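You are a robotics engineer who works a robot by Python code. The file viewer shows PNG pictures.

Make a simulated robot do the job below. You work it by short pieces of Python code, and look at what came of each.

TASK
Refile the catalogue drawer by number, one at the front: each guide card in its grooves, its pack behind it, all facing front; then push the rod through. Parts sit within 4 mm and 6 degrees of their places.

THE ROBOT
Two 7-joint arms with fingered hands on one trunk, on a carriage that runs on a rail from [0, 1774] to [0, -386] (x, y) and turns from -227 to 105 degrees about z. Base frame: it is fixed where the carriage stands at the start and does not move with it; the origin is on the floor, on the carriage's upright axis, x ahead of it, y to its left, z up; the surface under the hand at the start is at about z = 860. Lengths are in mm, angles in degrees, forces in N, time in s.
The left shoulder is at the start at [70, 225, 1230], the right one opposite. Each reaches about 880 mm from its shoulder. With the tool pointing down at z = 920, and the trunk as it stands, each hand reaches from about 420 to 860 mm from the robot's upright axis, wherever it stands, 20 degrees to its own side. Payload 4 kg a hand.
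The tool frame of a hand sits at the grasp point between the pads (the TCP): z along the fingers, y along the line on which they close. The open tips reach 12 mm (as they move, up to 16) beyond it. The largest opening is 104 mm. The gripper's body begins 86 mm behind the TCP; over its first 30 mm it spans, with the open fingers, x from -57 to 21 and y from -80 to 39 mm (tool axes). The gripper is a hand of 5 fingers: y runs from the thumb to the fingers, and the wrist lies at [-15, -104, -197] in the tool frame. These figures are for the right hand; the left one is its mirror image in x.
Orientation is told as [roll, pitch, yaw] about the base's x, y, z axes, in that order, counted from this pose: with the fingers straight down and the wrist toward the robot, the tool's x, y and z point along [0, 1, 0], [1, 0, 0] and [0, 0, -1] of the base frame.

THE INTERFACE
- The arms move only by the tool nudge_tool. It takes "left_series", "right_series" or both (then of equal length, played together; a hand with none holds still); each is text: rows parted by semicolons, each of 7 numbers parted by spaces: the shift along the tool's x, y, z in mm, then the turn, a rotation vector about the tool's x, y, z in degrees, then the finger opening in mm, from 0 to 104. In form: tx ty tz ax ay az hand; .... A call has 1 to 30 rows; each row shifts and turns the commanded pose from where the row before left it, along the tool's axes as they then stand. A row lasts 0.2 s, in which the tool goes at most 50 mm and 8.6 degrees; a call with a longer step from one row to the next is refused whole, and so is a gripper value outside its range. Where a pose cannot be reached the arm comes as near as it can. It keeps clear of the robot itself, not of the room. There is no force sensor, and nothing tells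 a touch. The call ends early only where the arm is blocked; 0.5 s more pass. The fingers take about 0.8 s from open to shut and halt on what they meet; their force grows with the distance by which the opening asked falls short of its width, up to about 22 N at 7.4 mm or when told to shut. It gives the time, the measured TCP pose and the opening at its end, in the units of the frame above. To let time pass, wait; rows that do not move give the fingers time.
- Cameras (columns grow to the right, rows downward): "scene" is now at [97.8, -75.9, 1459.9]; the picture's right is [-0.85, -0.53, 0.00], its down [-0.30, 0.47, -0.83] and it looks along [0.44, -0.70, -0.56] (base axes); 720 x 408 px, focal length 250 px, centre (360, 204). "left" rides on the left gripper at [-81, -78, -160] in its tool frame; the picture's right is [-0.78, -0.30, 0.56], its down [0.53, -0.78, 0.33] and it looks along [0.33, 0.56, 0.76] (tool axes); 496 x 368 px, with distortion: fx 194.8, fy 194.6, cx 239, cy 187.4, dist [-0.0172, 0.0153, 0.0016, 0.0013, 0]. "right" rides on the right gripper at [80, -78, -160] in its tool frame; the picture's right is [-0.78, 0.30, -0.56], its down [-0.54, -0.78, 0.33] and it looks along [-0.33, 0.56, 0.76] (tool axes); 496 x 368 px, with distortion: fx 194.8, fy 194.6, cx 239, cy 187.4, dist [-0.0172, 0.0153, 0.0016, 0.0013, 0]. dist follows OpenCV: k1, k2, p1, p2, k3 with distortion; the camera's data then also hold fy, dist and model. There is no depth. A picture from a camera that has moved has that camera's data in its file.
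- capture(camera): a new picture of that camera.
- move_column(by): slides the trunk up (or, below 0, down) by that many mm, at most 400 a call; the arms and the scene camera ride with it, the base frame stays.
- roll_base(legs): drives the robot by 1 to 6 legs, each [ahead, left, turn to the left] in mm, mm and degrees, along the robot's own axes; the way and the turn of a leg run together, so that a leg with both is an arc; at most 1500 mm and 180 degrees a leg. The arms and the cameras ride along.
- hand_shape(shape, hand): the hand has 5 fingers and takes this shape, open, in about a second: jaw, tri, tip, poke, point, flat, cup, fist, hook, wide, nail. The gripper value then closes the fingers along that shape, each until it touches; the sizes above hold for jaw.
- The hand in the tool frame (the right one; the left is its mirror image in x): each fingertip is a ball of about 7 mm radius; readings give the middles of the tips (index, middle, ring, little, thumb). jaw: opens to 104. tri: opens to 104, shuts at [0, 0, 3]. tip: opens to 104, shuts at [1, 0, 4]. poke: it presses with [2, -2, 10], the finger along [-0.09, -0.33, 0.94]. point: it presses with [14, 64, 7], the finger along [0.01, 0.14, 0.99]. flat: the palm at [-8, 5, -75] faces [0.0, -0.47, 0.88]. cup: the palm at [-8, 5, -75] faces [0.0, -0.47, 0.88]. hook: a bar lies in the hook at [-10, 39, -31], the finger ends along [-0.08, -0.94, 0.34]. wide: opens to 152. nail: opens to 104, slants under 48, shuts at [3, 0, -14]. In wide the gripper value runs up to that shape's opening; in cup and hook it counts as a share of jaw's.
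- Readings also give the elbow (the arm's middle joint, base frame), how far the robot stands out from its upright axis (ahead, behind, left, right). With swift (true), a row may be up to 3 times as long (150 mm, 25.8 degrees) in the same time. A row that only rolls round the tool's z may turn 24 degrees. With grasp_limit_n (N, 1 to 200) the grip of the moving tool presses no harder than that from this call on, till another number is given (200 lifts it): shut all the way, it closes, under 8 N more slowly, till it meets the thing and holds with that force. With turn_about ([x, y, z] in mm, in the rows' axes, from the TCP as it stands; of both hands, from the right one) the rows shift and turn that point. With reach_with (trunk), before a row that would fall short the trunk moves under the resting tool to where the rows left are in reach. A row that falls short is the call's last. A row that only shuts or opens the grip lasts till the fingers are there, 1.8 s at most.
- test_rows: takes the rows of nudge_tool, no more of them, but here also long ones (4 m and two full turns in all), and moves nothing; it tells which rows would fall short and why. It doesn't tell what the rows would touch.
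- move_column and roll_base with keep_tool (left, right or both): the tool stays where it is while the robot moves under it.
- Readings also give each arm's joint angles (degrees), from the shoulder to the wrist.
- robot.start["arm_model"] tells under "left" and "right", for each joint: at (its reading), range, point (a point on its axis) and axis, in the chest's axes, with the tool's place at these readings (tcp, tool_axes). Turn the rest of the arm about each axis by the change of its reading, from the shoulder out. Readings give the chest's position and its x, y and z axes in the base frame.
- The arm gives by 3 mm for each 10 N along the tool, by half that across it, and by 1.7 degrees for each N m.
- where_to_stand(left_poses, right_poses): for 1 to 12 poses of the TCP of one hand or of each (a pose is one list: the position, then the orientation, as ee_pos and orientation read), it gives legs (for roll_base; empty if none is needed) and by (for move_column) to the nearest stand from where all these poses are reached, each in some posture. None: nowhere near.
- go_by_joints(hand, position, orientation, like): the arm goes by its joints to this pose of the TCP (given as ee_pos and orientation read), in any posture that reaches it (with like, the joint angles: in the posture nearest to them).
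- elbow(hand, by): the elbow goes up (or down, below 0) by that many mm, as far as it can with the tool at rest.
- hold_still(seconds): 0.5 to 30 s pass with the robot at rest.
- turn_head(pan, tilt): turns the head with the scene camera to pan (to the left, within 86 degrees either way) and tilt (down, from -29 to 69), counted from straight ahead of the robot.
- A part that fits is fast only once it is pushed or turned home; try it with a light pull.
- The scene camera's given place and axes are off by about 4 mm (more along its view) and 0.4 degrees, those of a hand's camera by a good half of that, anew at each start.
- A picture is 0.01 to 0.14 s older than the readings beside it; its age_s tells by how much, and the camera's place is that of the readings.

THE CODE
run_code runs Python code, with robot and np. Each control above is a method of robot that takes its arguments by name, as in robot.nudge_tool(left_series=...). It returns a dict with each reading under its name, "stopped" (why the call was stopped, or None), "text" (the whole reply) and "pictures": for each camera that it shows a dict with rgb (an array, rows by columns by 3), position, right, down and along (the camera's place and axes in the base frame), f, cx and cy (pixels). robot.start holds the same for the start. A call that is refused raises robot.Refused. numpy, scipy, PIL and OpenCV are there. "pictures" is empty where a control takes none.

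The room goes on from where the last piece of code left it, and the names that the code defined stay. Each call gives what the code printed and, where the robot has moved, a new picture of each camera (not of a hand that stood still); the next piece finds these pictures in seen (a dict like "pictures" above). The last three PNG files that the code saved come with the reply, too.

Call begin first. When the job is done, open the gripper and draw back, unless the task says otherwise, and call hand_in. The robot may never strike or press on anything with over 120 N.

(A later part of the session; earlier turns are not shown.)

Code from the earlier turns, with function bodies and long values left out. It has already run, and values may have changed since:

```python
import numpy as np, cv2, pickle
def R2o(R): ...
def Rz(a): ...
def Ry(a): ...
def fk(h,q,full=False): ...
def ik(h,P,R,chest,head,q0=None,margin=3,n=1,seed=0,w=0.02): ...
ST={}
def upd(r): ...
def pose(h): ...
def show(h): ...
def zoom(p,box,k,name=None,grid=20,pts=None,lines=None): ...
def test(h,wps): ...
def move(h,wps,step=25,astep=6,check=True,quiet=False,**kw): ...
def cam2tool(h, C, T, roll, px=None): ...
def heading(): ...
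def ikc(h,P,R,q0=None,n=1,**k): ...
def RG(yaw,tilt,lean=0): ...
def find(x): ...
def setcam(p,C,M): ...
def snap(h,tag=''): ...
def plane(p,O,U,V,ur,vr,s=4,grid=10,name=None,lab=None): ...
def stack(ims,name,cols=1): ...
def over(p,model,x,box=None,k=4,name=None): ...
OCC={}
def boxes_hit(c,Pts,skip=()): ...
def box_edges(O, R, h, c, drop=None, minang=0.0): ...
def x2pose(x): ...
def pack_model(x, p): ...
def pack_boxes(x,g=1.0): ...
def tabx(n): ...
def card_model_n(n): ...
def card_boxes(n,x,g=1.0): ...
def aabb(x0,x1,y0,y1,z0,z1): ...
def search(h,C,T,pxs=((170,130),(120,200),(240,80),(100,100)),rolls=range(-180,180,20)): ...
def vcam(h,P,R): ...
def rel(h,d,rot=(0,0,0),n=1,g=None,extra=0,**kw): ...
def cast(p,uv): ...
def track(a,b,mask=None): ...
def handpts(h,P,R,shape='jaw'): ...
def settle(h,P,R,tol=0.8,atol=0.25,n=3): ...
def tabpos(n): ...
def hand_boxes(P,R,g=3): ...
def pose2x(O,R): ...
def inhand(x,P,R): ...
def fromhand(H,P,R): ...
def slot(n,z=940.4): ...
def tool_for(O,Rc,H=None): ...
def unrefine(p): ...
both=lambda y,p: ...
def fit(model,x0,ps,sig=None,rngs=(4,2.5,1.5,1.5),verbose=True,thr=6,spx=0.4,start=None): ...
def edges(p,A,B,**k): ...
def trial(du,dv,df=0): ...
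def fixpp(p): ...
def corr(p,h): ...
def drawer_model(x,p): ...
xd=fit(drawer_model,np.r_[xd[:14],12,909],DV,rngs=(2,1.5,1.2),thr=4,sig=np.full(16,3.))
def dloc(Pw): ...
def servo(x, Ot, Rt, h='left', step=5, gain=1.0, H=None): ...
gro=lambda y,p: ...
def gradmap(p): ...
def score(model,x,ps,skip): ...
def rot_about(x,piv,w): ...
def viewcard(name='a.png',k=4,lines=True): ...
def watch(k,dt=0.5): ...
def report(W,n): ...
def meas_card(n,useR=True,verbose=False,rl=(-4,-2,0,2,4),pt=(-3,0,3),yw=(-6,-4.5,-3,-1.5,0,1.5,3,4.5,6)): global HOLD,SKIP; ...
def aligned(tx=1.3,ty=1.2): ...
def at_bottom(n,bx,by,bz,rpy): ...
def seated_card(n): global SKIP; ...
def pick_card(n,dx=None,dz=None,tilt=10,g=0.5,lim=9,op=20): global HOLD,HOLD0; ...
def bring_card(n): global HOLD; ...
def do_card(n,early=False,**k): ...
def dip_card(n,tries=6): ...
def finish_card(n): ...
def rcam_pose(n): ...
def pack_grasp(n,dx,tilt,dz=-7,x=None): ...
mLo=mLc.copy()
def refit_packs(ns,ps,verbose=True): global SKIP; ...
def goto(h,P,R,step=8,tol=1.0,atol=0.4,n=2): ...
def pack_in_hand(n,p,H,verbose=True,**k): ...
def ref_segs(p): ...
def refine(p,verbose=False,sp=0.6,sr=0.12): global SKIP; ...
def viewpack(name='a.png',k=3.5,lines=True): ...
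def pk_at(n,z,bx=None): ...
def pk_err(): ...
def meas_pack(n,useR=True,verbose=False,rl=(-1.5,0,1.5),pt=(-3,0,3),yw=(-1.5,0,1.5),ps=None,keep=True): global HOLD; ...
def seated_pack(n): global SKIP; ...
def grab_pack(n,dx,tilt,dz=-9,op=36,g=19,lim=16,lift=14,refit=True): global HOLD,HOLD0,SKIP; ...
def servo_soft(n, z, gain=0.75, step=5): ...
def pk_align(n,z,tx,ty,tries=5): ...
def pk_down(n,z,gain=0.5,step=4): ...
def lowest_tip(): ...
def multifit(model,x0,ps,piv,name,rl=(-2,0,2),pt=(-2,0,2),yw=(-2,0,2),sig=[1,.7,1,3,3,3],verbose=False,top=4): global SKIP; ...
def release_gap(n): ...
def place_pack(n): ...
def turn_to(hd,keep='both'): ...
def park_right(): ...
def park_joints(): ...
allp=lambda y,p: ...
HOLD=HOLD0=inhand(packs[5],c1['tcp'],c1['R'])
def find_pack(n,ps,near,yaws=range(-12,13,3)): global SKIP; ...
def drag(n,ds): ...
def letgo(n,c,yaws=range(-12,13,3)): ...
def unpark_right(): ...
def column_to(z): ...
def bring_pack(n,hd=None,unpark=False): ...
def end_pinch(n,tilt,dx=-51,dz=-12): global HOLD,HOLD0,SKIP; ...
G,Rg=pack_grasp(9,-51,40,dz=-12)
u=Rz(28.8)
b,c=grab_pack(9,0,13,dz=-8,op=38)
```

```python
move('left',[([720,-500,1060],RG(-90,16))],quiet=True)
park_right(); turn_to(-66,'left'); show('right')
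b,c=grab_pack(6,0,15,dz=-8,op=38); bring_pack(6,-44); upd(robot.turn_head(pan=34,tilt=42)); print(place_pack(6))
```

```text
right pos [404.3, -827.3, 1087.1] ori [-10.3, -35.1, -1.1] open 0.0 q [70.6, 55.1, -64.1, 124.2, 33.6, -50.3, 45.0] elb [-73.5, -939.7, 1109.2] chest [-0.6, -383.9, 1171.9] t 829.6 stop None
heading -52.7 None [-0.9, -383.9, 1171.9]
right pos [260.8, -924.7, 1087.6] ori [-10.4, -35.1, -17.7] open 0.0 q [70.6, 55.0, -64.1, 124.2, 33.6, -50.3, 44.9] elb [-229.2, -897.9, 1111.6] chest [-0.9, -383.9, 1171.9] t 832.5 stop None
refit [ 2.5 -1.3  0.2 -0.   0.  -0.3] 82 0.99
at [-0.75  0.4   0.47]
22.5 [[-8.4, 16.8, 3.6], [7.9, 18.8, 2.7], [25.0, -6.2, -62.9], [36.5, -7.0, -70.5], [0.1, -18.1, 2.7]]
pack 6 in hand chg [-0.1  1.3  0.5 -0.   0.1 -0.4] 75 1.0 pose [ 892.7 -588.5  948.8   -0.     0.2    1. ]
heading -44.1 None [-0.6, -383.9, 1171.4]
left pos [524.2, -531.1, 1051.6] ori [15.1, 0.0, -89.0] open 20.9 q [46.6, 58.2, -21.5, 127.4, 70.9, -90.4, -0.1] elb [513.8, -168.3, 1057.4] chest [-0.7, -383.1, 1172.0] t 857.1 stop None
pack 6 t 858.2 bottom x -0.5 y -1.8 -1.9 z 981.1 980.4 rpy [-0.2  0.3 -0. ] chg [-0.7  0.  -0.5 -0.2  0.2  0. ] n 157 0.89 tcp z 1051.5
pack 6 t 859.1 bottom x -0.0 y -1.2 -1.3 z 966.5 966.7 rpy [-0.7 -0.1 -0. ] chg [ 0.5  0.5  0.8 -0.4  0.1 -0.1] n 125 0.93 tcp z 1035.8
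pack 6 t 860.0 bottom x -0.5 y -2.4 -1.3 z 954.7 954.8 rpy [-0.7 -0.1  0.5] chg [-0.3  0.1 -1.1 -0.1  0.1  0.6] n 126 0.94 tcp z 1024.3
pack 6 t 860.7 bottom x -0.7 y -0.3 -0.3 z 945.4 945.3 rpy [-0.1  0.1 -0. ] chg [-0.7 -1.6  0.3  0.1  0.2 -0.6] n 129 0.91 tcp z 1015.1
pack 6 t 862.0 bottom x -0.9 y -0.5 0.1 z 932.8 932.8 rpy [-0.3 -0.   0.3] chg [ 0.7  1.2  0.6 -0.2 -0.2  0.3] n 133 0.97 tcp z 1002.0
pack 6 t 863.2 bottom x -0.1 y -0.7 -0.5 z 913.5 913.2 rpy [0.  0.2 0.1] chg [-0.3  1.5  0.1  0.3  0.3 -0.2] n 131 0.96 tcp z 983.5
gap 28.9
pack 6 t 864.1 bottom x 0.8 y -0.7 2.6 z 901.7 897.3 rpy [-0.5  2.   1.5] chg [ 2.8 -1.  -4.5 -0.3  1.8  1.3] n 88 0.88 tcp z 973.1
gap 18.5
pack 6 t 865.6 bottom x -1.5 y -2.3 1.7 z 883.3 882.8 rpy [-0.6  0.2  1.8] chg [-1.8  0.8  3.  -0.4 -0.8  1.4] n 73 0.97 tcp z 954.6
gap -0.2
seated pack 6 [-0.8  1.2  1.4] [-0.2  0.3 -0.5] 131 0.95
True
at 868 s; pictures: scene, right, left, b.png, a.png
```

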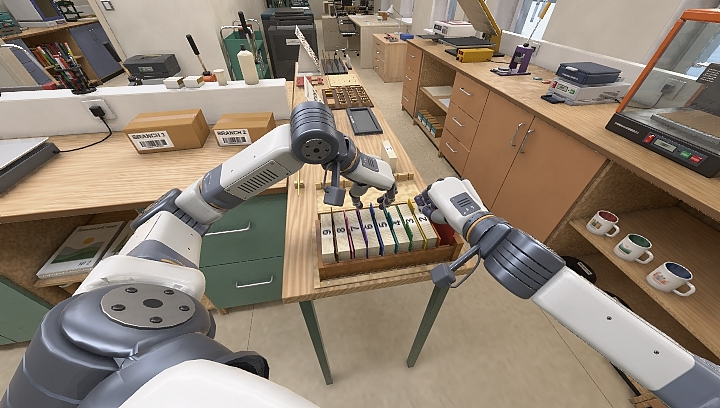

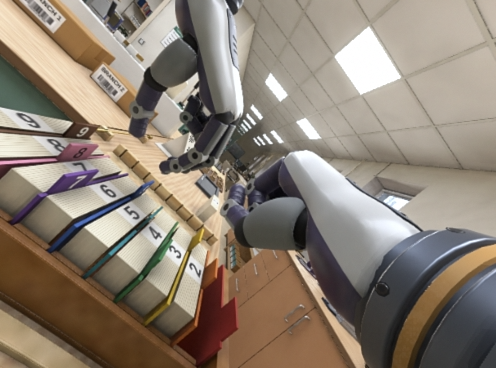

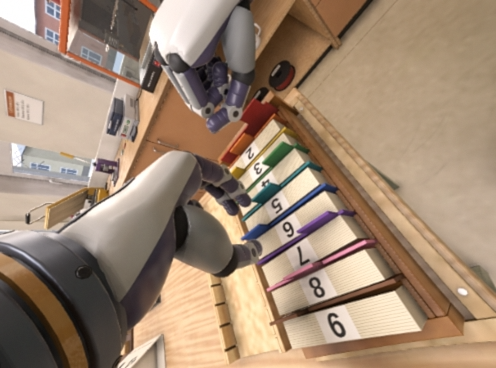

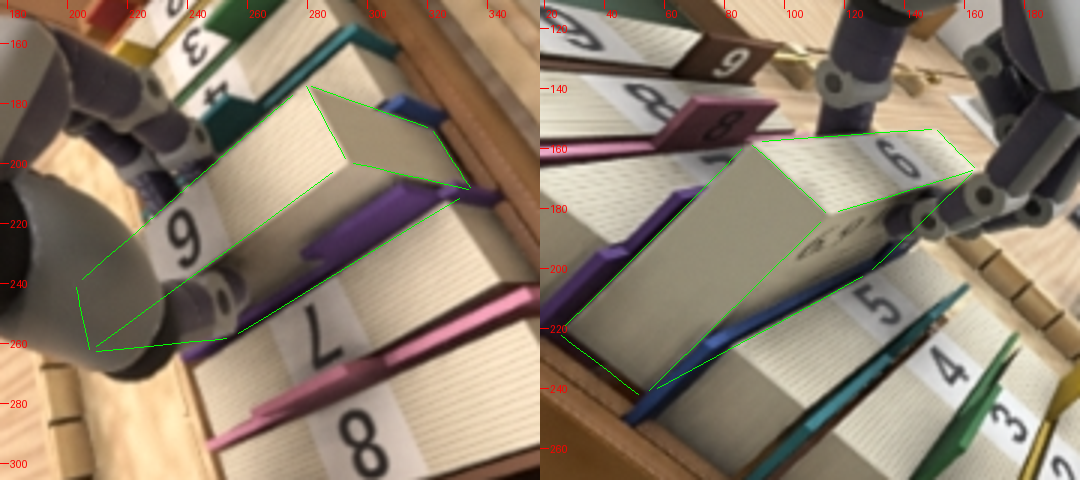

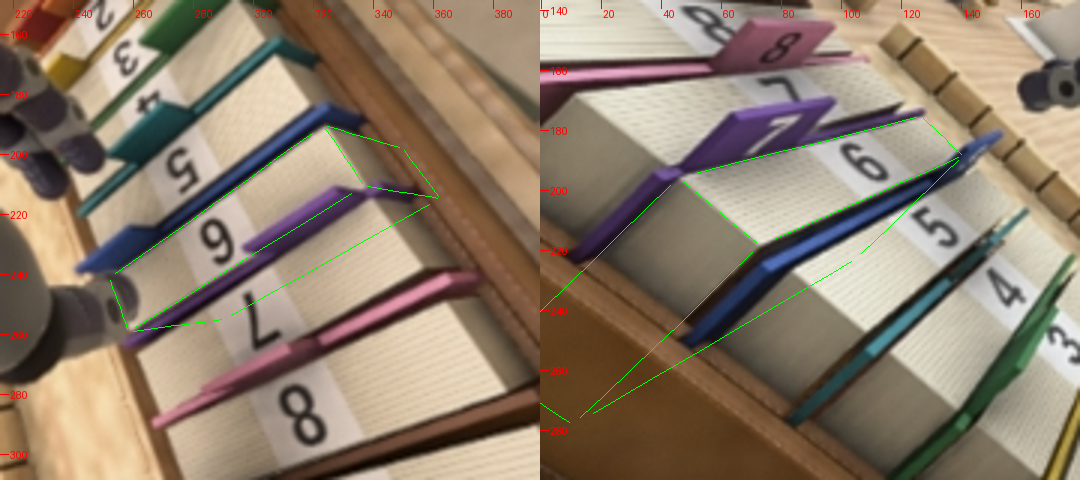

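```python
move('left',[([700,-560,1060],RG(-90,16)),([780,-620,1050],RG(-90,17))],quiet=True)
park_right(); turn_to(-70,'left'); show('right'); show('left')
b,c=grab_pack(1,0,17,dz=-8,op=38); bring_pack(1,-48); upd(robot.turn_head(pan=30,tilt=42)); print(place_pack(1))
```

```text
right pos [341.1, -881.2, 1085.0] ori [-9.7, -35.2, -8.9] open 0.0 q [69.7, 54.7, -63.3, 123.4, 34.4, -49.4, 43.9] elb [-147.9, -924.7, 1107.5] chest [-0.2, -383.6, 1171.8] t 874.4 stop None
heading -69.8 None [-0.6, -383.6, 1171.5]
right pos [92.5, -978.9, 1085.2] ori [-9.8, -35.1, -34.5] open 0.0 q [71.0, 55.1, -64.8, 123.5, 34.3, -49.1, 44.8] elb [-367.7, -809.3, 1112.0] chest [-0.6, -383.6, 1171.5] t 879.8 stop None
left pos [782.4, -617.3, 1047.7] ori [17.0, 0.0, -89.6] open 31.8 q [21.8, 99.6, -21.2, 80.9, 107.9, -52.9, -41.0] elb [548.1, -253.1, 1227.9] chest [-0.6, -383.6, 1171.5] t 879.8 stop None
refit [ 2.5 -2.  -0.  -0.   0.  -0.3] 91 1.0
at [-0.79  0.09 -0.62]
23.4 [[-9.3, 17.3, 3.7], [9.2, 17.9, 3.6], [25.7, -5.4, -65.6], [36.5, -5.6, -69.1], [0.1, -17.8, 2.0]]
pack 1 in hand chg [-2.6  0.1  0.4  1.1 -0.4  0.4] 80 0.99 pose [ 891.3 -679.2  947.     1.3   -0.4   -0.6]
heading -66.6 None [-0.7, -383.9, 1172.9]
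left pos [527.7, -697.4, 1048.1] ori [16.1, -1.0, -90.9] open 21.2 q [-9.1, 118.8, 7.1, 122.9, 83.1, -39.4, 21.6] elb [526.9, -281.7, 1332.8] chest [-0.2, -384.0, 1168.6] t 903.2 stop None
pack 1 t 904.3 bottom x 1.2 y 3.5 0.9 z 978.9 975.6 rpy [ 0.1  1.5 -1.2] chg [ 2.7  0.6 -2.1 -0.   0.9 -0.9] n 176 0.96 tcp z 1048.2
pack 1 t 905.1 bottom x -1.5 y -0.3 -0.3 z 967.1 965.5 rpy [-0.6  0.7 -0. ] chg [-0.8 -0.3  1.8 -0.6  0.4  0.2] n 132 0.92 tcp z 1037.7
pack 1 t 906.2 bottom x -0.7 y -0.9 -1.6 z 956.1 955.9 rpy [-0.4  0.1 -0.3] chg [-1.1  0.4  1.1 -0.2 -0.3 -0.3] n 132 0.90 tcp z 1026.3
pack 1 t 907.2 bottom x -0.6 y -0.3 -1.0 z 945.1 944.7 rpy [-0.4  0.2 -0.3] chg [ 1.9 -0.8 -0.7 -0.   0.1 -0. ] n 129 0.92 tcp z 1015.2
pack 1 t 908.1 bottom x -0.3 y -0.2 -0.9 z 933.3 932.7 rpy [-0.4  0.3 -0.3] chg [-1.2  0.3  0.7  0.1  0.1  0.1] n 135 0.93 tcp z 1002.4
pack 1 t 909.3 bottom x -1.1 y -0.6 -0.5 z 913.3 912.3 rpy [0.2 0.4 0. ] chg [-0.5  1.1 -0.7  0.6  0.3  0.4] n 137 0.99 tcp z 982.6
gap 9.5
pack 1 t 910.2 bottom x -0.4 y -0.0 -0.4 z 903.9 903.2 rpy [-0.1  0.3 -0.2] chg [ 0.5  0.1 -0.2 -0.3 -0.3 -0.3] n 124 0.98 tcp z 973.7
gap 0.6
seated pack 1 [0.4 1.3 0.5] [-0.4  0.2 -0.5] 120 0.98
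True
at 913 s; pictures: scene, right, left, b.png, a.png
```

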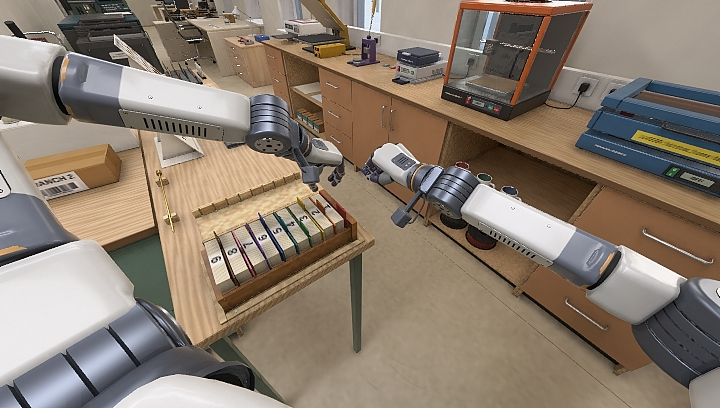

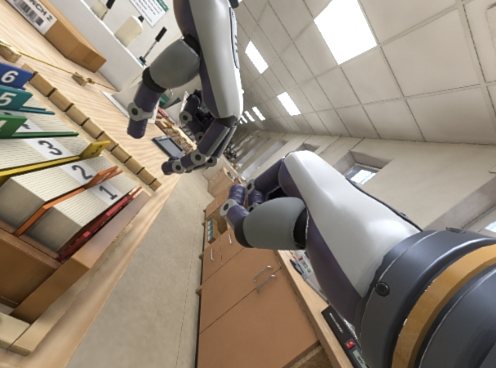

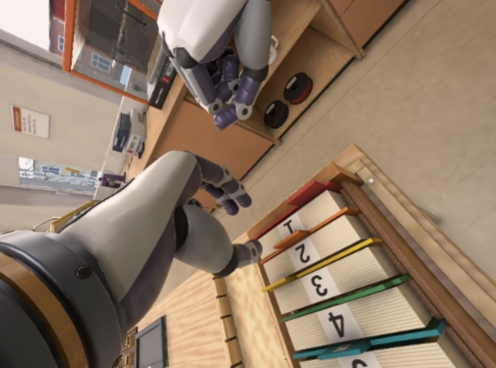

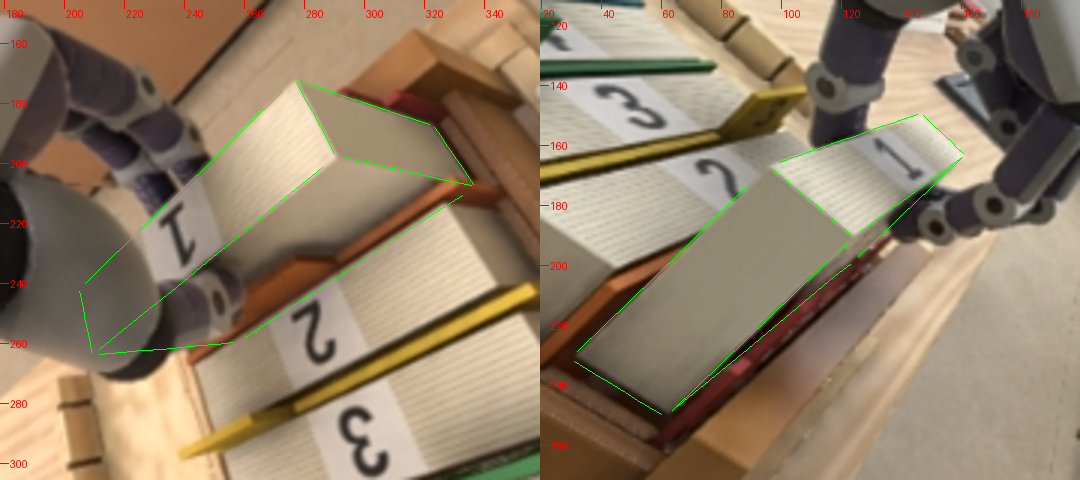

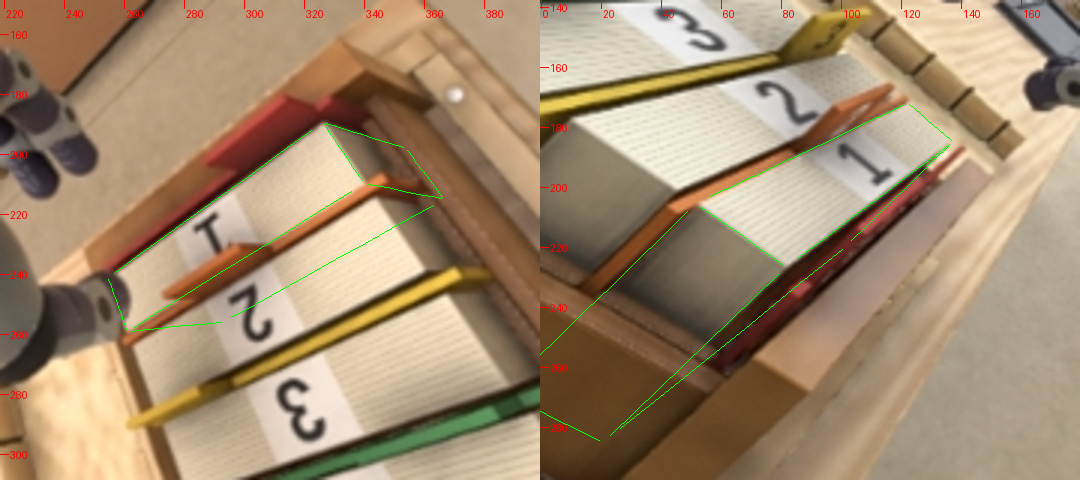

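```python
OCC.pop('hand_left',None)
move('left',[([700,-600,1060],RG(-90,18)),([800,-430,1020],RG(-90,20))]); ra=snap('left'); ra['mask']=mLo
for C_ in([420,-900,1000],[400,-880,950],[450,-900,1050]):
  for px in((100,200),(130,100),(230,80)):
    for roll in(-60,-30,0,30):
        P,R=cam2tool('right',np.array(C_,float),[526,-737,885],roll,px); e,q=ikc('right',P,R)[0]; hp=handpts('right',P,R,'fist')[:8]
        if e<1 and hp[:,1].max()<-775: print(C_,px,roll,P.round(),R2o(R).round(),q.round(),hp.min(0).round(),hp.max(0).round())
```

```text
left pos [798.8, -430.9, 1022.5] ori [20.1, 0.2, -90.3] open 30.3 q [51.1, 115.5, -64.4, 84.7, 131.5, -46.2, -70.4] elb [483.5, -147.0, 1255.1] chest [-0.3, -383.9, 1168.2] t 917.5 stop None
at 917 s; pictures: scene, left
```

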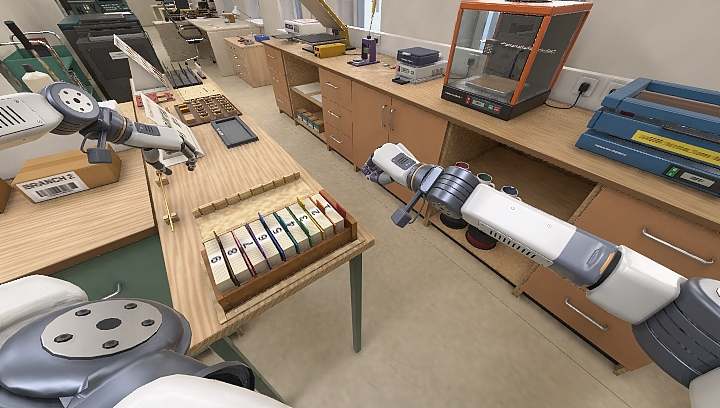

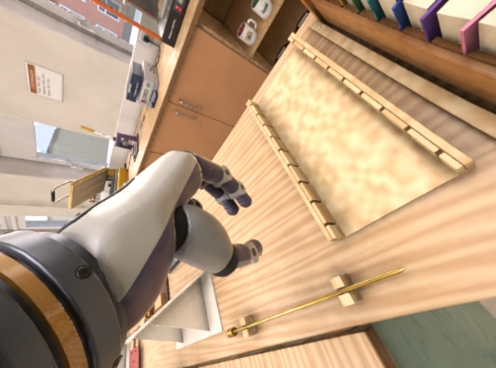

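```python
ch=np.array([0,-384,1130.])
for hd in(-68,-76,-84):
    q=[60,75,-36,35,100,-77,-93]; print('heading',hd)
    for P,R in[([925,-347,889],RG(-90,24)),([800,-500,1010],Rz(-15)@RG(-90,24)),([700,-750,1010],Rz(-50)@RG(-90,24)),([560,-930,960],Rz(-85)@RG(-90,24)),([526,-935,881],Rz(-90)@RG(-90,24)),([526,-800,881],Rz(-90)@RG(-90,24))]:
        e,q=ik('left',P,R,ch,hd,q0=q)[0]; print('  ',P,round(e,1),q.round(),(ch+Rz(hd)@fk('left',q,True)[2][3]).round())
    for C_ in([300,-790,930],[330,-800,980]):
        for px in((100,200),(150,90),(250,70)):
            for roll in(-60,-30,0,30,60):
                P,R=cam2tool('right',np.array(C_,float),[526,-760,880],roll,px); e,q2=ik('right',P,R,ch,hd,q0=[50,10,-50,70,30,-30,0])[0]; hp=handpts('right',P,R,'fist')[:8]
                if e<1: print('   R',C_,px,roll,P.round(),q2.round(),hp.min(0).round(),hp.max(0).round())
zoom(ra,(210,250,430,360),6,'a.png')
```

```text
[ 298. -805.  725.] [ 443. -687.  855.]
   R [300, -790, 930] (250, 70) -60 [ 439. -878.  825.] [ 57.  -8. -57.  57.  59. -48. -45.] [ 359. -945.  816.] [ 487. -818.  932.]
   R [300, -790, 930] (250, 70) -30 [ 423. -828.  783.] [ 51. -12. -46.  50.  66. -57. -39.] [ 349. -907.  771.] [ 468. -799.  881.]
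   R [300, -790, 930] (250, 70) 0 [ 412. -763.  773.] [ 43. -14. -39.  49.  73. -64. -25.] [ 342. -866.  736.] [ 450. -742.  862.]
   R [300, -790, 930] (250, 70) 30 [ 409. -700.  796.] [ 35. -14. -36.  55.  80. -66.  -5.] [ 330. -809.  746.] [ 448. -685.  854.]
   R [300, -790, 930] (250, 70) 60 [ 414. -656.  846.] [ 26. -15. -35.  64.  87. -63.  19.] [ 325. -754.  774.] [ 452. -641.  884.]
   R [330, -800, 980] (100, 200) -60 [ 521. -839.  982.] [ 55. -20. -33.  49.  89. -46. -95.] [ 417. -914.  940.] [ 546. -787. 1085.]
   R [330, -800, 980] (100, 200) -30 [ 506. -873.  938.] [ 50. -18. -31.  51.  81. -37. -66.] [ 406. -935.  905.] [ 526. -843. 1027.]
   R [330, -800, 980] (100, 200) 0 [ 481. -880.  886.] [ 49.  -8. -49.  59.  67. -23. -13.] [ 373. -963.  839.] [ 505. -835.  981.]
   R [330, -800, 980] (100, 200) 30 [ 453. -858.  840.] [ 36. -11. -39.  69.  34. -36.  30.] [ 338. -948.  793.] [ 480. -806.  927.]
   R [330, -800, 980] (100, 200) 60 [ 430. -813.  813.] [ 25. -17. -32.  78.  17. -54.  57.] [ 315. -889.  765.] [ 452. -768.  892.]
   R [330, -800, 980] (150, 90) -60 [ 484. -901.  916.] [ 63. -10. -56.  56.  59. -39. -46.] [ 395. -965.  894.] [ 523. -832. 1028.]
   R [330, -800, 980] (150, 90) -30 [ 452. -891.  858.] [ 58. -10. -52.  55.  56. -47. -23.] [ 372. -950.  851.] [ 488. -856.  954.]
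   R [330, -800, 980] (150, 90) 0 [ 422. -849.  815.] [ 51.  -8. -49.  60.  54. -55.   2.] [ 333. -942.  795.] [ 464. -809.  910.]
   R [330, -800, 980] (150, 90) 30 [ 401. -787.  799.] [ 43.  -7. -47.  68.  54. -62.  29.] [ 303. -895.  761.] [ 444. -750.  888.]
   R [330, -800, 980] (150, 90) 60 [ 395. -722.  814.] [ 35.  -7. -44.  77.  54. -69.  57.] [ 288. -818.  754.] [ 434. -699.  897.]
   R [330, -800, 980] (250, 70) -60 [ 446. -884.  847.] [ 66. -19. -52.  40.  55. -62. -52.] [ 380. -952.  850.] [ 505. -820.  948.]
   R [330, -800, 980] (250, 70) -30 [ 417. -837.  809.] [ 61. -19. -45.  38.  60. -70. -37.] [ 361. -917.  810.] [ 468. -805.  899.]
   R [330, -800, 980] (250, 70) 0 [ 399. -773.  799.] [ 53. -16. -41.  45.  67. -75. -15.] [ 342. -874.  772.] [ 443. -755.  888.]
   R [330, -800, 980] (250, 70) 30 [ 396. -710.  820.] [ 43. -13. -41.  56.  75. -75.  11.] [ 321. -819.  767.] [ 442. -697.  895.]
   R [330, -800, 980] (250, 70) 60 [ 411. -663.  867.] [ 34. -12. -41.  68.  80. -68.  40.] [ 316. -759.  797.] [ 454. -654.  918.]
heading -76
   [925, -347, 889] 13.4 [ -27.   85.   28.    5.  131.  -77. -117.] [ 566. -321. 1102.]
   [800, -500, 1010] 0.0 [-37.  65.  81.  80.  86. -90. -72.] [ 524. -250. 1027.]
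   [700, -750, 1010] 0.0 [  40.   58.   14.   72.   77. -103.  -83.] [ 550. -450. 1010.]
   [560, -930, 960] 0.0 [  66.   35.   -8.   46.   69. -107. -110.] [ 485. -609. 1035.]
   [526, -935, 881] 0.0 [  57.   32.   -8.   49.   69. -103. -116.] [ 469. -602.  991.]
   [526, -800, 881] 0.0 [  31.   40.   10.   83.   79. -112. -104.] [ 486. -489.  918.]
   R [300, -790, 930] (100, 200) -60 [ 482. -843.  976.] [ 69. -12. -86.  49.  15.  32.  25.] [ 382. -916.  924.] [ 490. -789. 1066.]
   R [300, -790, 930] (100, 200) -30 [ 476. -875.  928.] [ 64. -12. -84.  45.  24.  26.  40.] [ 374. -933.  886.] [ 484. -844. 1003.]
   R [300, -790, 930] (100, 200) 0 [ 464. -878.  871.] [ 58. -11. -82.  48.  38.  15.  47.] [ 356. -959.  811.] [ 477. -830.  956.]
   R [300, -790, 930] (100, 200) 30 [ 449. -853.  821.] [ 35. -16. -48.  56.  66. -14.   5.] [ 337. -938.  760.] [ 465. -799.  897.]
   R [300, -790, 930] (100, 200) 60 [ 436. -805.  791.] [ 22. -20. -39.  66.  30. -31.  51.] [ 323. -875.  736.] [ 450. -761.  853.]
   R [300, -790, 930] (150, 90) -60 [ 458. -900.  900.] [ 77.  -9. -99.  57.  42.   0.  13.] [ 362. -961.  866.] [ 484. -833. 1009.]
   R [300, -790, 930] (150, 90) -30 [ 442. -885.  837.] [ 49. -16. -50.  52.  66. -32. -39.] [ 345. -947.  816.] [ 473. -848.  932.]
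   R [300, -790, 930] (150, 90) 0 [ 426. -840.  790.] [ 46. -15. -52.  52.  68. -38. -14.] [ 325. -935.  753.] [ 461. -797.  886.]
   R [300, -790, 930] (150, 90) 30 [ 414. -776.  772.] [ 37. -15. -48.  57.  65. -46.  11.] [ 308. -883.  732.] [ 449. -738.  846.]
   R [300, -790, 930] (150, 90) 60 [ 409. -711.  788.] [ 30. -14. -47.  65.  64. -52.  39.] [ 298. -805.  725.] [ 443. -687.  855.]
   R [300, -790, 930] (250, 70) -60 [ 439. -878.  825.] [ 61. -20. -61.  43.  67. -45. -55.] [ 359. -945.  816.] [ 487. -818.  932.]
   R [300, -790, 930] (250, 70) -30 [ 423. -828.  783.] [ 64. -20. -74.  33. 101. -47. -48.] [ 349. -907.  771.] [ 468. -799.  881.]
   R [300, -790, 930] (250, 70) 0 [ 412. -763.  773.] [ 57. -20. -69.  32. 107. -54. -34.] [ 342. -866.  736.] [ 450. -742.  862.]
   R [300, -790, 930] (250, 70) 30 [ 409. -700.  796.] [ 43. -20. -51.  41.  96. -62. -12.] [ 330. -809.  746.] [ 448. -685.  854.]
   R [300, -790, 930] (250, 70) 60 [ 414. -656.  846.] [ 31. -20. -44.  53.  94. -62.  14.] [ 325. -754.  774.] [ 452. -641.  884.]
   R [330, -800, 980] (100, 200) -30 [ 506. -873.  938.] [ 76. -20. -97.  34.  13.  24.  67.] [ 406. -935.  905.] [ 526. -843. 1027.]
   R [330, -800, 980] (100, 200) 0 [ 481. -880.  886.] [  76.  -15. -104.   45.   46.    9.   64.] [ 373. -963.  839.] [ 505. -835.  981.]
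   R [330, -800, 980] (100, 200) 30 [ 453. -858.  840.] [ 40. -19. -44.  58.  40. -33.  24.] [ 338. -948.  793.] [ 480. -806.  927.]
   R [330, -800, 980] (100, 200) 60 [ 430. -813.  813.] [ 30. -20. -42.  70.  22. -49.  60.] [ 315. -889.  765.] [ 452. -768.  892.]
   R [330, -800, 980] (150, 90) -60 [ 484. -901.  916.] [ 74. -20. -76.  41.  88. -29. -56.] [ 395. -965.  894.] [ 523. -832. 1028.]
   R [330, -800, 980] (150, 90) -30 [ 452. -891.  858.] [ 66. -20. -64.  40.  73. -40. -32.] [ 372. -950.  851.] [ 488. -856.  954.]
   R [330, -800, 980] (150, 90) 0 [ 422. -849.  815.] [ 54. -20. -49.  46.  57. -53.  -7.] [ 333. -942.  795.] [ 464. -809.  910.]
   R [330, -800, 980] (150, 90) 30 [ 401. -787.  799.] [ 47. -16. -51.  57.  58. -60.  24.] [ 303. -895.  761.] [ 444. -750.  888.]
   R [330, -800, 980] (150, 90) 60 [ 395. -722.  814.] [ 39. -14. -50.  68.  58. -66.  53.] [ 288. -818.  754.] [ 434. -699.  897.]
   R [330, -800, 980] (250, 70) 30 [ 396. -710.  820.] [ 52. -20. -56.  42.  90. -69.   5.] [ 321. -819.  767.] [ 442. -697.  895.]
   R [330, -800, 980] (250, 70) 60 [ 411. -663.  867.] [ 37. -20. -45.  58.  82. -69.  34.] [ 316. -759.  797.] [ 454. -654.  918.]
heading -84
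   [925, -347, 889] 0.0 [ 118.  111.  -85.   20.   98.  -77. -111.] [ 544. -304. 1082.]
   [800, -500, 1010] 0.0 [114. 124. -80.  78.  98. -83. -76.] [ 507. -241. 1064.]
   [700, -750, 1010] 0.0 [108.  98. -93.  75. 117. -76. -88.] [ 566. -371. 1121.]
   [560, -930, 960] 0.0 [  93.   66.  -91.   56.  132.  -80. -113.] [ 548. -554. 1137.]
   [526, -935, 881] 0.0 [  84.   64.  -92.   58.  135.  -73. -120.] [ 544. -563. 1111.]
   [526, -800, 881] 0.0 [  83.   88.  -93.   87.  134.  -68. -118.] [ 572. -424. 1125.]
   R [300, -790, 930] (100, 200) 30 [ 449. -853.  821.] [ 55. -20. -88.  43.  55.   6.  58.] [ 337. -938.  760.] [ 465. -799.  897.]
   R [300, -790, 930] (100, 200) 60 [ 436. -805.  791.] [ 33. -20. -60.  57.  38. -22.  64.] [ 323. -875.  736.] [ 450. -761.  853.]
   R [300, -790, 930] (150, 90) 30 [ 414. -776.  772.] [ 49. -20. -70.  44.  90. -37.   5.] [ 308. -883.  732.] [ 449. -738.  846.]
   R [300, -790, 930] (150, 90) 60 [ 409. -711.  788.] [ 35. -20. -57.  55.  74. -49.  34.] [ 298. -805.  725.] [ 443. -687.  855.]
   R [330, -800, 980] (100, 200) 60 [ 430. -813.  813.] [ 44. -20. -64.  60.  35. -40.  72.] [ 315. -889.  765.] [ 452. -768.  892.]
   R [330, -800, 980] (150, 90) 60 [ 395. -722.  814.] [ 46. -20. -63.  57.  70. -60.  51.] [ 288. -818.  754.] [ 434. -699.  897.]
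at 917 s; pictures: a.png
```

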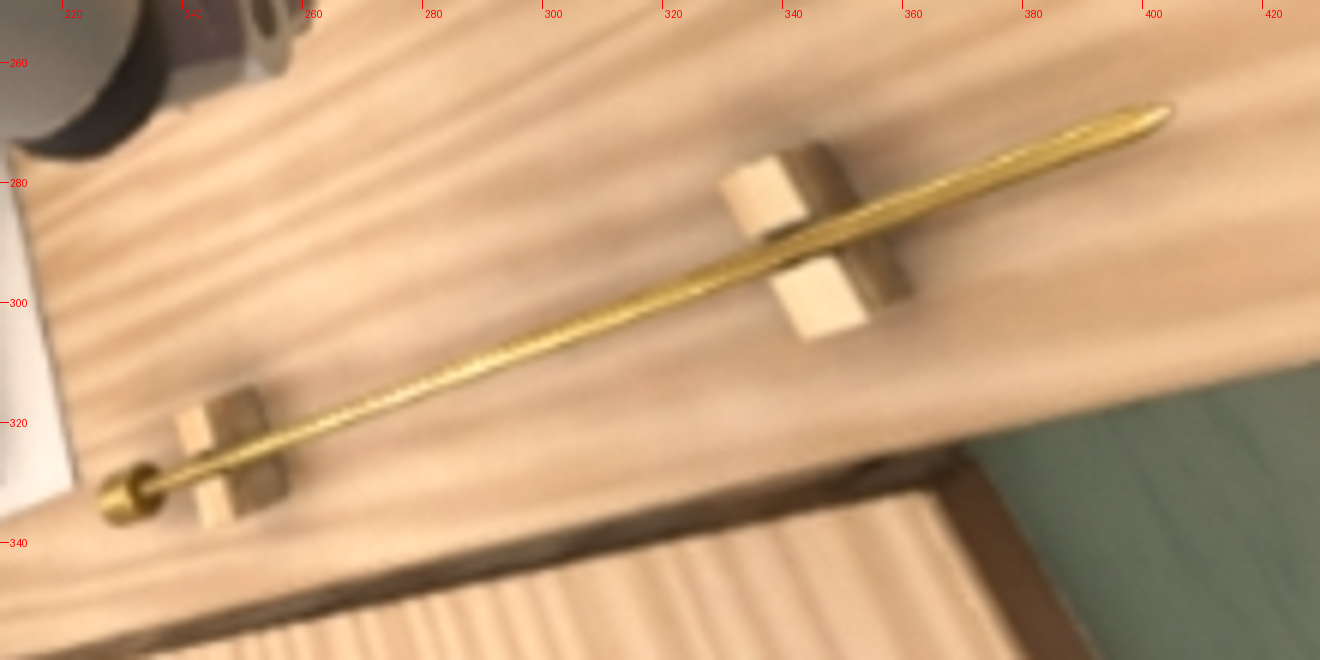

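```python
import inspect
show('left'); show('right'); print(heading()); print(xd)
```

```text
left pos [798.8, -430.9, 1022.5] ori [20.1, 0.2, -90.3] open 30.3 q [51.1, 115.5, -64.4, 84.7, 131.5, -46.2, -70.4] elb [483.5, -147.0, 1255.1] chest [-0.3, -383.9, 1168.2] t 917.5 stop None
right pos [476.0, -804.8, 1030.7] ori [-15.4, -42.9, 13.9] open 0.0 q [77.8, 4.8, -85.2, 80.5, 44.1, -12.6, 22.4] elb [-53.2, -847.0, 1097.6] chest [-0.3, -383.9, 1168.2] t 917.5 stop None
-66.59601678981367
[ 525.67 -716.04    0.09   64.08   75.86  909.73  865.     33.94    4.44   -4.86  304.31  931.66   81.88   16.32   12.43  908.42]
at 917 s; pictures: none, as the robot has not moved
```

```python
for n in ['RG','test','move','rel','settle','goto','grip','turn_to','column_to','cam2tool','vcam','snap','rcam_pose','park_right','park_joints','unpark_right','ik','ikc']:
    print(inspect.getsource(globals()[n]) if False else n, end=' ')
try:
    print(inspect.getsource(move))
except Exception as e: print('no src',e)
from PIL import Image
pl=snap('left'); pr=snap('right'); ps=robot.capture(camera='scene')['pictures']['scene']
Image.fromarray(pl['rgb']).resize((992,736),Image.LANCZOS).save('l.png')
Image.fromarray(pr['rgb']).resize((992,736),Image.LANCZOS).save('r.png')
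Image.fromarray(ps['rgb']).resize((1440,816),Image.LANCZOS).save('s.png')
```

```text
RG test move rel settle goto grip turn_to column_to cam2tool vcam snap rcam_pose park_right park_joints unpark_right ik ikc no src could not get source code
at 917 s; pictures: l.png, r.png, s.png
```

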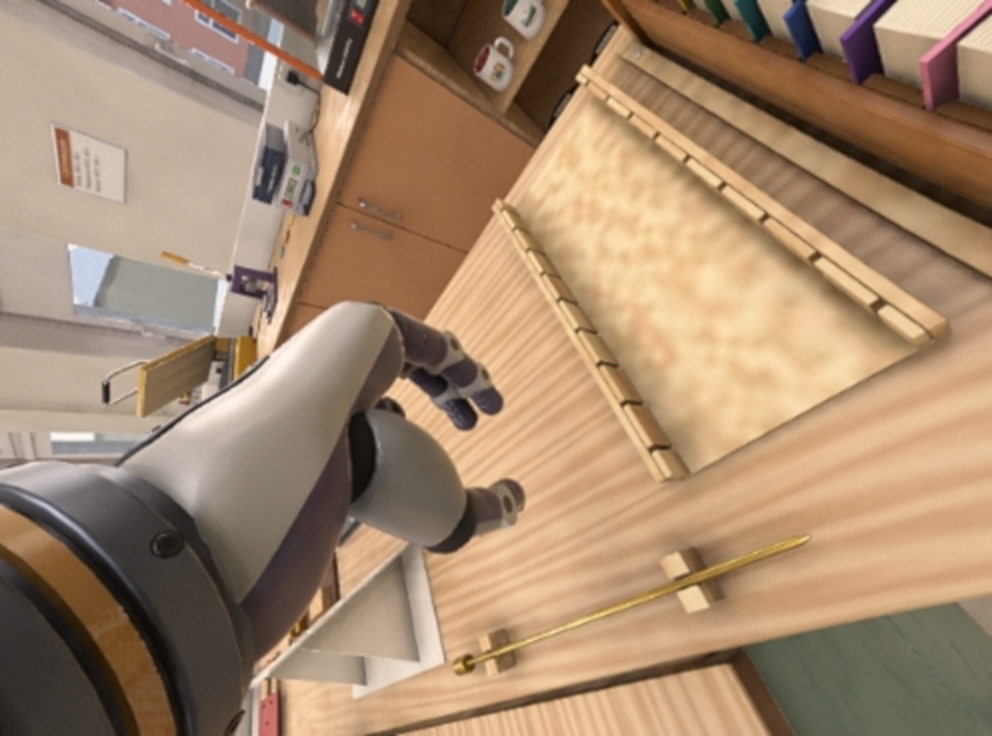

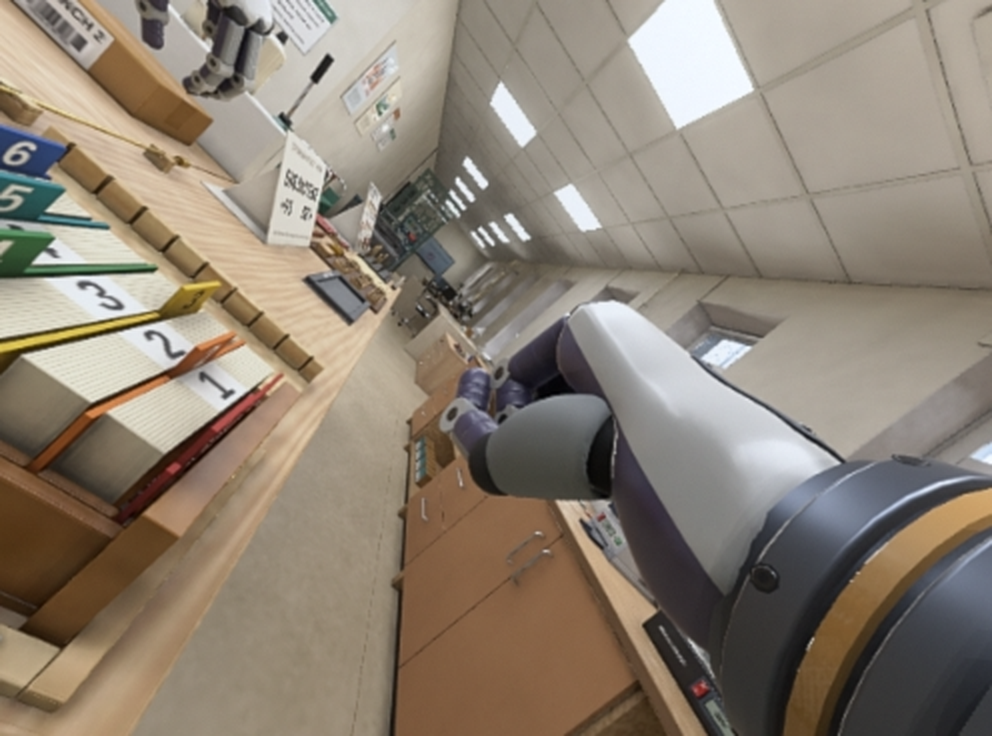

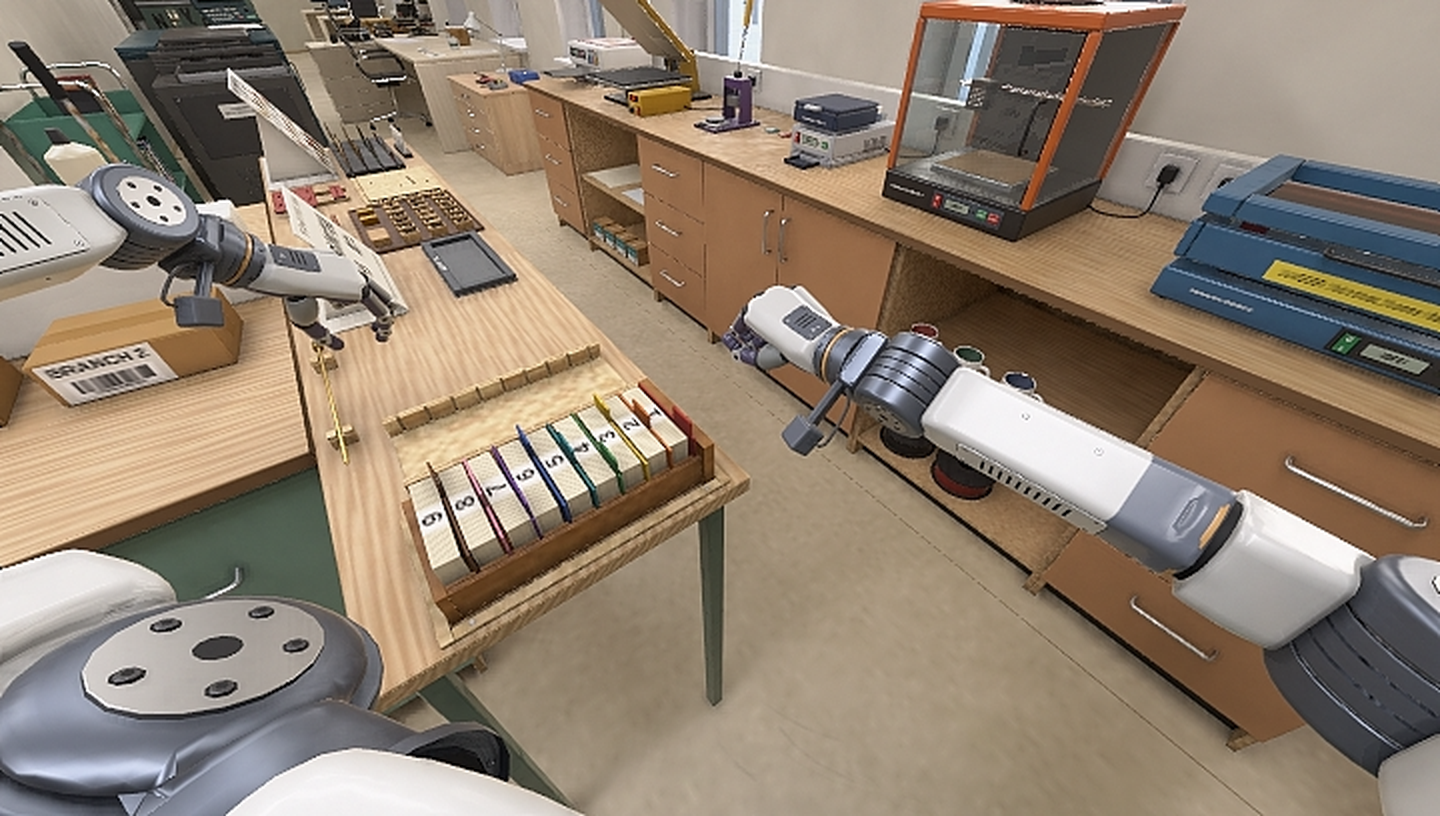

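```python
am=robot.start['arm_model']['left']
try:
    print([ (j['range']) for j in am['joints']])
except Exception as e: print(type(am), list(am.keys()) if hasattr(am,'keys') else am[:1])
r=ik('left',np.array([925,-347,889.]),RG(-90,24),np.array([0,-384,1130.]),-72,n=3)
print(r)
print(ST.keys())
print({k:v for k,v in ST.items() if 'tip' in k or 'finger' in k})
```

```text
<class 'dict'> ['at', 'range', 'point', 'axis', 'slides', 'tcp', 'tool_axes']
[(np.float64(0.04065407626924149), array([ 69.66, 100.29, -99.12,  35.74, -20.88,  58.26,  68.47])), (np.float64(0.042924299180937625), array([-34.02,  73.27,  64.8 ,  35.65, -84.45,  73.03,  80.7 ])), (np.float64(302.07378621582285), array([-34.69,  43.8 ,  45.4 ,  62.81, 161.  , -13.9 , 169.  ]))]
dict_keys(['stopped', 'time_s', 'left_ee_pos', 'left_orientation', 'left_opening', 'left_shape', 'left_fingertips', 'left_joint angles', 'left_elbow', 'right_ee_pos', 'right_orientation', 'right_opening', 'right_shape', 'right_fingertips', 'right_joint angles', 'right_elbow', 'trunk travel left (down, up)', 'robot x, y, heading', 'stands out', 'chest position', 'chest axes', 'head pan, tilt', "left joints allow a turn about the tool's z of", 'taken', "right joints allow a turn about the tool's z of", 'cut short'])
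{'left_fingertips': [[-8.3, 23.4, 5.6], [9.0, 24.4, 4.7], [24.6, -6.8, -55.7], [38.1, -9.2, -62.2], [-0.4, -23.8, 3.3]], 'right_fingertips': [[4.5, -4.7, -57.8], [-10.4, -7.4, -56.8], [-24.6, -10.3, -62.2], [-36.7, -10.4, -67.0], [20.3, 18.2, -19.5]]}
at 917 s; pictures: none, as the robot has not moved
```

```python
print(np.round(am['range'],0).tolist())
def sols(h,P,R,chest,hd,n=12,tol=1.0):
    out=[]
    for c,q in ik(h,np.array(P,float),R,np.array(chest,float),hd,n=n):
        if c<tol and not any(np.abs(q-o).max()<25 for o in out): out.append(q)
    return out
import time
t0=time.time()
for yaw in (-90,90):
  for tilt in (16,22,28):
    for hd,cy in ((-70,-384),(-78,-300),(-90,-250),(-100,-384)):
        s=sols('left',[920,-347,889],RG(yaw,tilt) if yaw==-90 else Ry(-tilt)@RG(90,0),[0,cy,1130],hd,n=6)
        if s: print(yaw,tilt,hd,cy,[np.round(q).astype(int).tolist() for q in s])
print(time.time()-t0)
print(np.round(RG(90,24),2)); print(np.round(Ry(-24)@RG(90,0),2))
```

```text
[[-66.0, 170.0], [-23.0, 147.0], [-147.0, 147.0], [2.0, 144.0], [-164.0, 164.0], [-115.0, 115.0], [-172.0, 172.0]]
-90 16 -70 -384 [[31, 77, 45, 15, 52, -86, -105], [18, 86, -23, 15, -47, 76, 74], [55, 88, -79, 16, -28, 74, 72], [-63, 100, -28, 18, -138, -74, -118]]
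-90 16 -78 -300 [[14, 73, 72, 26, 41, -88, -99], [144, 80, 121, 26, 48, 69, 62], [65, 96, -98, 26, -19, 66, 77], [-31, 78, 59, 26, -82, 76, 85], [-43, 101, -59, 26, -125, -70, -119]]
-90 16 -90 -250 [[116, 95, 104, 6, 90, 78, 69], [-63, 80, 75, 5, -63, 77, 75], [-37, 87, -123, 11, -68, -80, -113], [107, 103, -112, 11, -47, 74, 76], [-42, 77, 113, 12, 58, -81, -103]]
-90 22 -70 -384 [[14, 67, 67, 36, 48, -89, -102], [64, 98, -92, 36, -23, 59, 71], [-28, 75, 57, 36, -83, 74, 83], [-40, 106, -57, 36, -125, -65, -132]]
-90 22 -78 -300 [[8, 65, 78, 41, 42, -89, -98], [69, 103, -98, 41, -24, 54, 76], [-36, 70, 70, 41, -90, 73, 89], [-26, 107, -71, 41, -124, -61, -131]]
-90 22 -90 -250 [[-12, 100, -111, 35, -101, -69, -131], [-63, 65, 86, 35, -78, 69, 86], [147, 81, 79, 35, 91, 73, 49], [87, 113, -108, 35, -33, 58, 78], [-15, 68, 109, 35, 36, -88, -101]]
-90 28 -70 -384 [[26, 60, 78, 47, 28, -93, -110], [68, 103, -96, 47, -23, 50, 69], [-33, 69, 64, 47, -88, 69, 84]]
-90 28 -78 -300 [[28, 59, 87, 50, 18, -94, -109], [71, 108, -99, 50, -25, 45, 74], [3, 60, 80, 50, 45, -87, -98], [-38, 65, 73, 50, -94, 68, 90]]
-90 28 -90 -250 [[-7, 105, -107, 46, -102, -62, -142], [84, 118, -107, 46, -32, 48, 76], [167, 76, 75, 46, 82, 63, 37], [-63, 59, 86, 46, -80, 62, 88], [-13, 62, 105, 46, 40, -87, -102]]
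90 16 -70 -384 [[59, 84, -65, 46, 53, -92, 128], [32, 60, 27, 46, -15, -101, 103], [-60, 125, -36, 46, -34, 58, -58], [100, 44, 116, 46, 21, 55, -80], [-51, 116, -19, 46, 117, -66, 130], [43, 51, 43, 46, -41, -96, 93]]
90 16 -78 -300 [[58, 85, -65, 41, 55, -93, 130], [32, 63, 29, 41, -16, -101, 106], [96, 48, 112, 41, 27, 62, -77], [-58, 118, -31, 41, -43, 65, -53], [-51, 113, -19, 41, 118, -70, 131], [43, 55, 46, 41, -44, -96, 98]]
90 16 -90 -250 [[100, 64, 115, 34, 18, 64, -73], [19, 67, 55, 34, -27, -97, 104], [7, 96, -48, 35, 88, -81, 130], [13, 96, -51, 34, -95, 82, -50], [73, 94, -95, 35, 69, -87, 129]]
90 16 -100 -384 [[134, 118, -68, 32, -11, -87, 97], [121, 89, 80, 32, 36, 57, -90], [115, 89, 86, 32, -144, -57, 90], [57, 109, -139, 32, 126, -61, 114], [-14, 92, -140, 32, 30, 57, -89]]
90 22 -70 -384 [[61, 88, -73, 54, 55, -89, 137], [27, 55, 35, 54, -21, -99, 104], [-54, 126, -37, 54, -45, 51, -46], [-44, 117, -24, 54, 109, -61, 142], [103, 41, 118, 54, 15, 45, -74], [43, 45, 53, 54, -52, -90, 91]]
90 22 -78 -300 [[61, 89, -75, 50, 58, -90, 140], [26, 58, 39, 50, -23, -100, 107], [-56, 124, -40, 50, -38, 55, -47], [-42, 113, -25, 50, 109, -66, 143], [99, 45, 114, 50, 21, 52, -72], [46, 47, 60, 50, -61, -88, 94]]
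90 22 -90 -250 [[18, 61, 63, 45, -35, -95, 104], [-3, 103, -55, 45, 100, -71, 141], [-14, 105, -52, 45, -72, 67, -40], [97, 58, 110, 45, 28, 55, -74], [107, 100, -115, 45, 52, -90, 136]]
90 22 -100 -384 [[137, 124, -74, 44, -10, -88, 101], [131, 83, 78, 44, 29, 45, -87], [8, 102, -133, 44, -7, 43, -73], [-13, 63, 125, 44, -52, -79, 85], [35, 109, -134, 44, 138, -48, 121], [13, 72, 134, 44, -84, -66, 80]]
90 28 -70 -384 [[63, 91, -78, 61, 53, -86, 146], [24, 50, 41, 61, -27, -96, 104], [-53, 128, -40, 61, -51, 44, -35], [-40, 118, -28, 61, 102, -56, 153], [104, 38, 118, 61, 12, 37, -68], [41, 40, 57, 61, -55, -85, 92]]
90 28 -78 -300 [[23, 53, 45, 57, -29, -97, 108], [-55, 126, -43, 57, -43, 48, -36], [-36, 114, -29, 57, 102, -62, 153], [102, 42, 117, 57, 14, 42, -64]]
90 28 -90 -250 [[18, 55, 67, 53, -41, -92, 104], [-9, 107, -58, 53, 101, -63, 151], [-21, 110, -56, 53, -68, 58, -31], [98, 54, 110, 53, 25, 46, -69], [128, 107, -122, 53, 34, -94, 138]]
90 28 -100 -384 [[140, 129, -76, 52, -11, -87, 104], [-5, 103, -122, 52, -8, 34, -66], [139, 80, 76, 52, 21, 34, -81], [22, 109, -129, 52, 140, -37, 129], [-5, 60, 122, 52, -54, -74, 85]]
14.846115589141846
[[-0.91  0.    0.41]
 [ 0.    1.    0.  ]
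 [-0.41  0.   -0.91]]
[[-0.91  0.    0.41]
 [ 0.    1.    0.  ]
 [-0.41  0.   -0.91]]
at 917 s; pictures: none, as the robot has not moved
```

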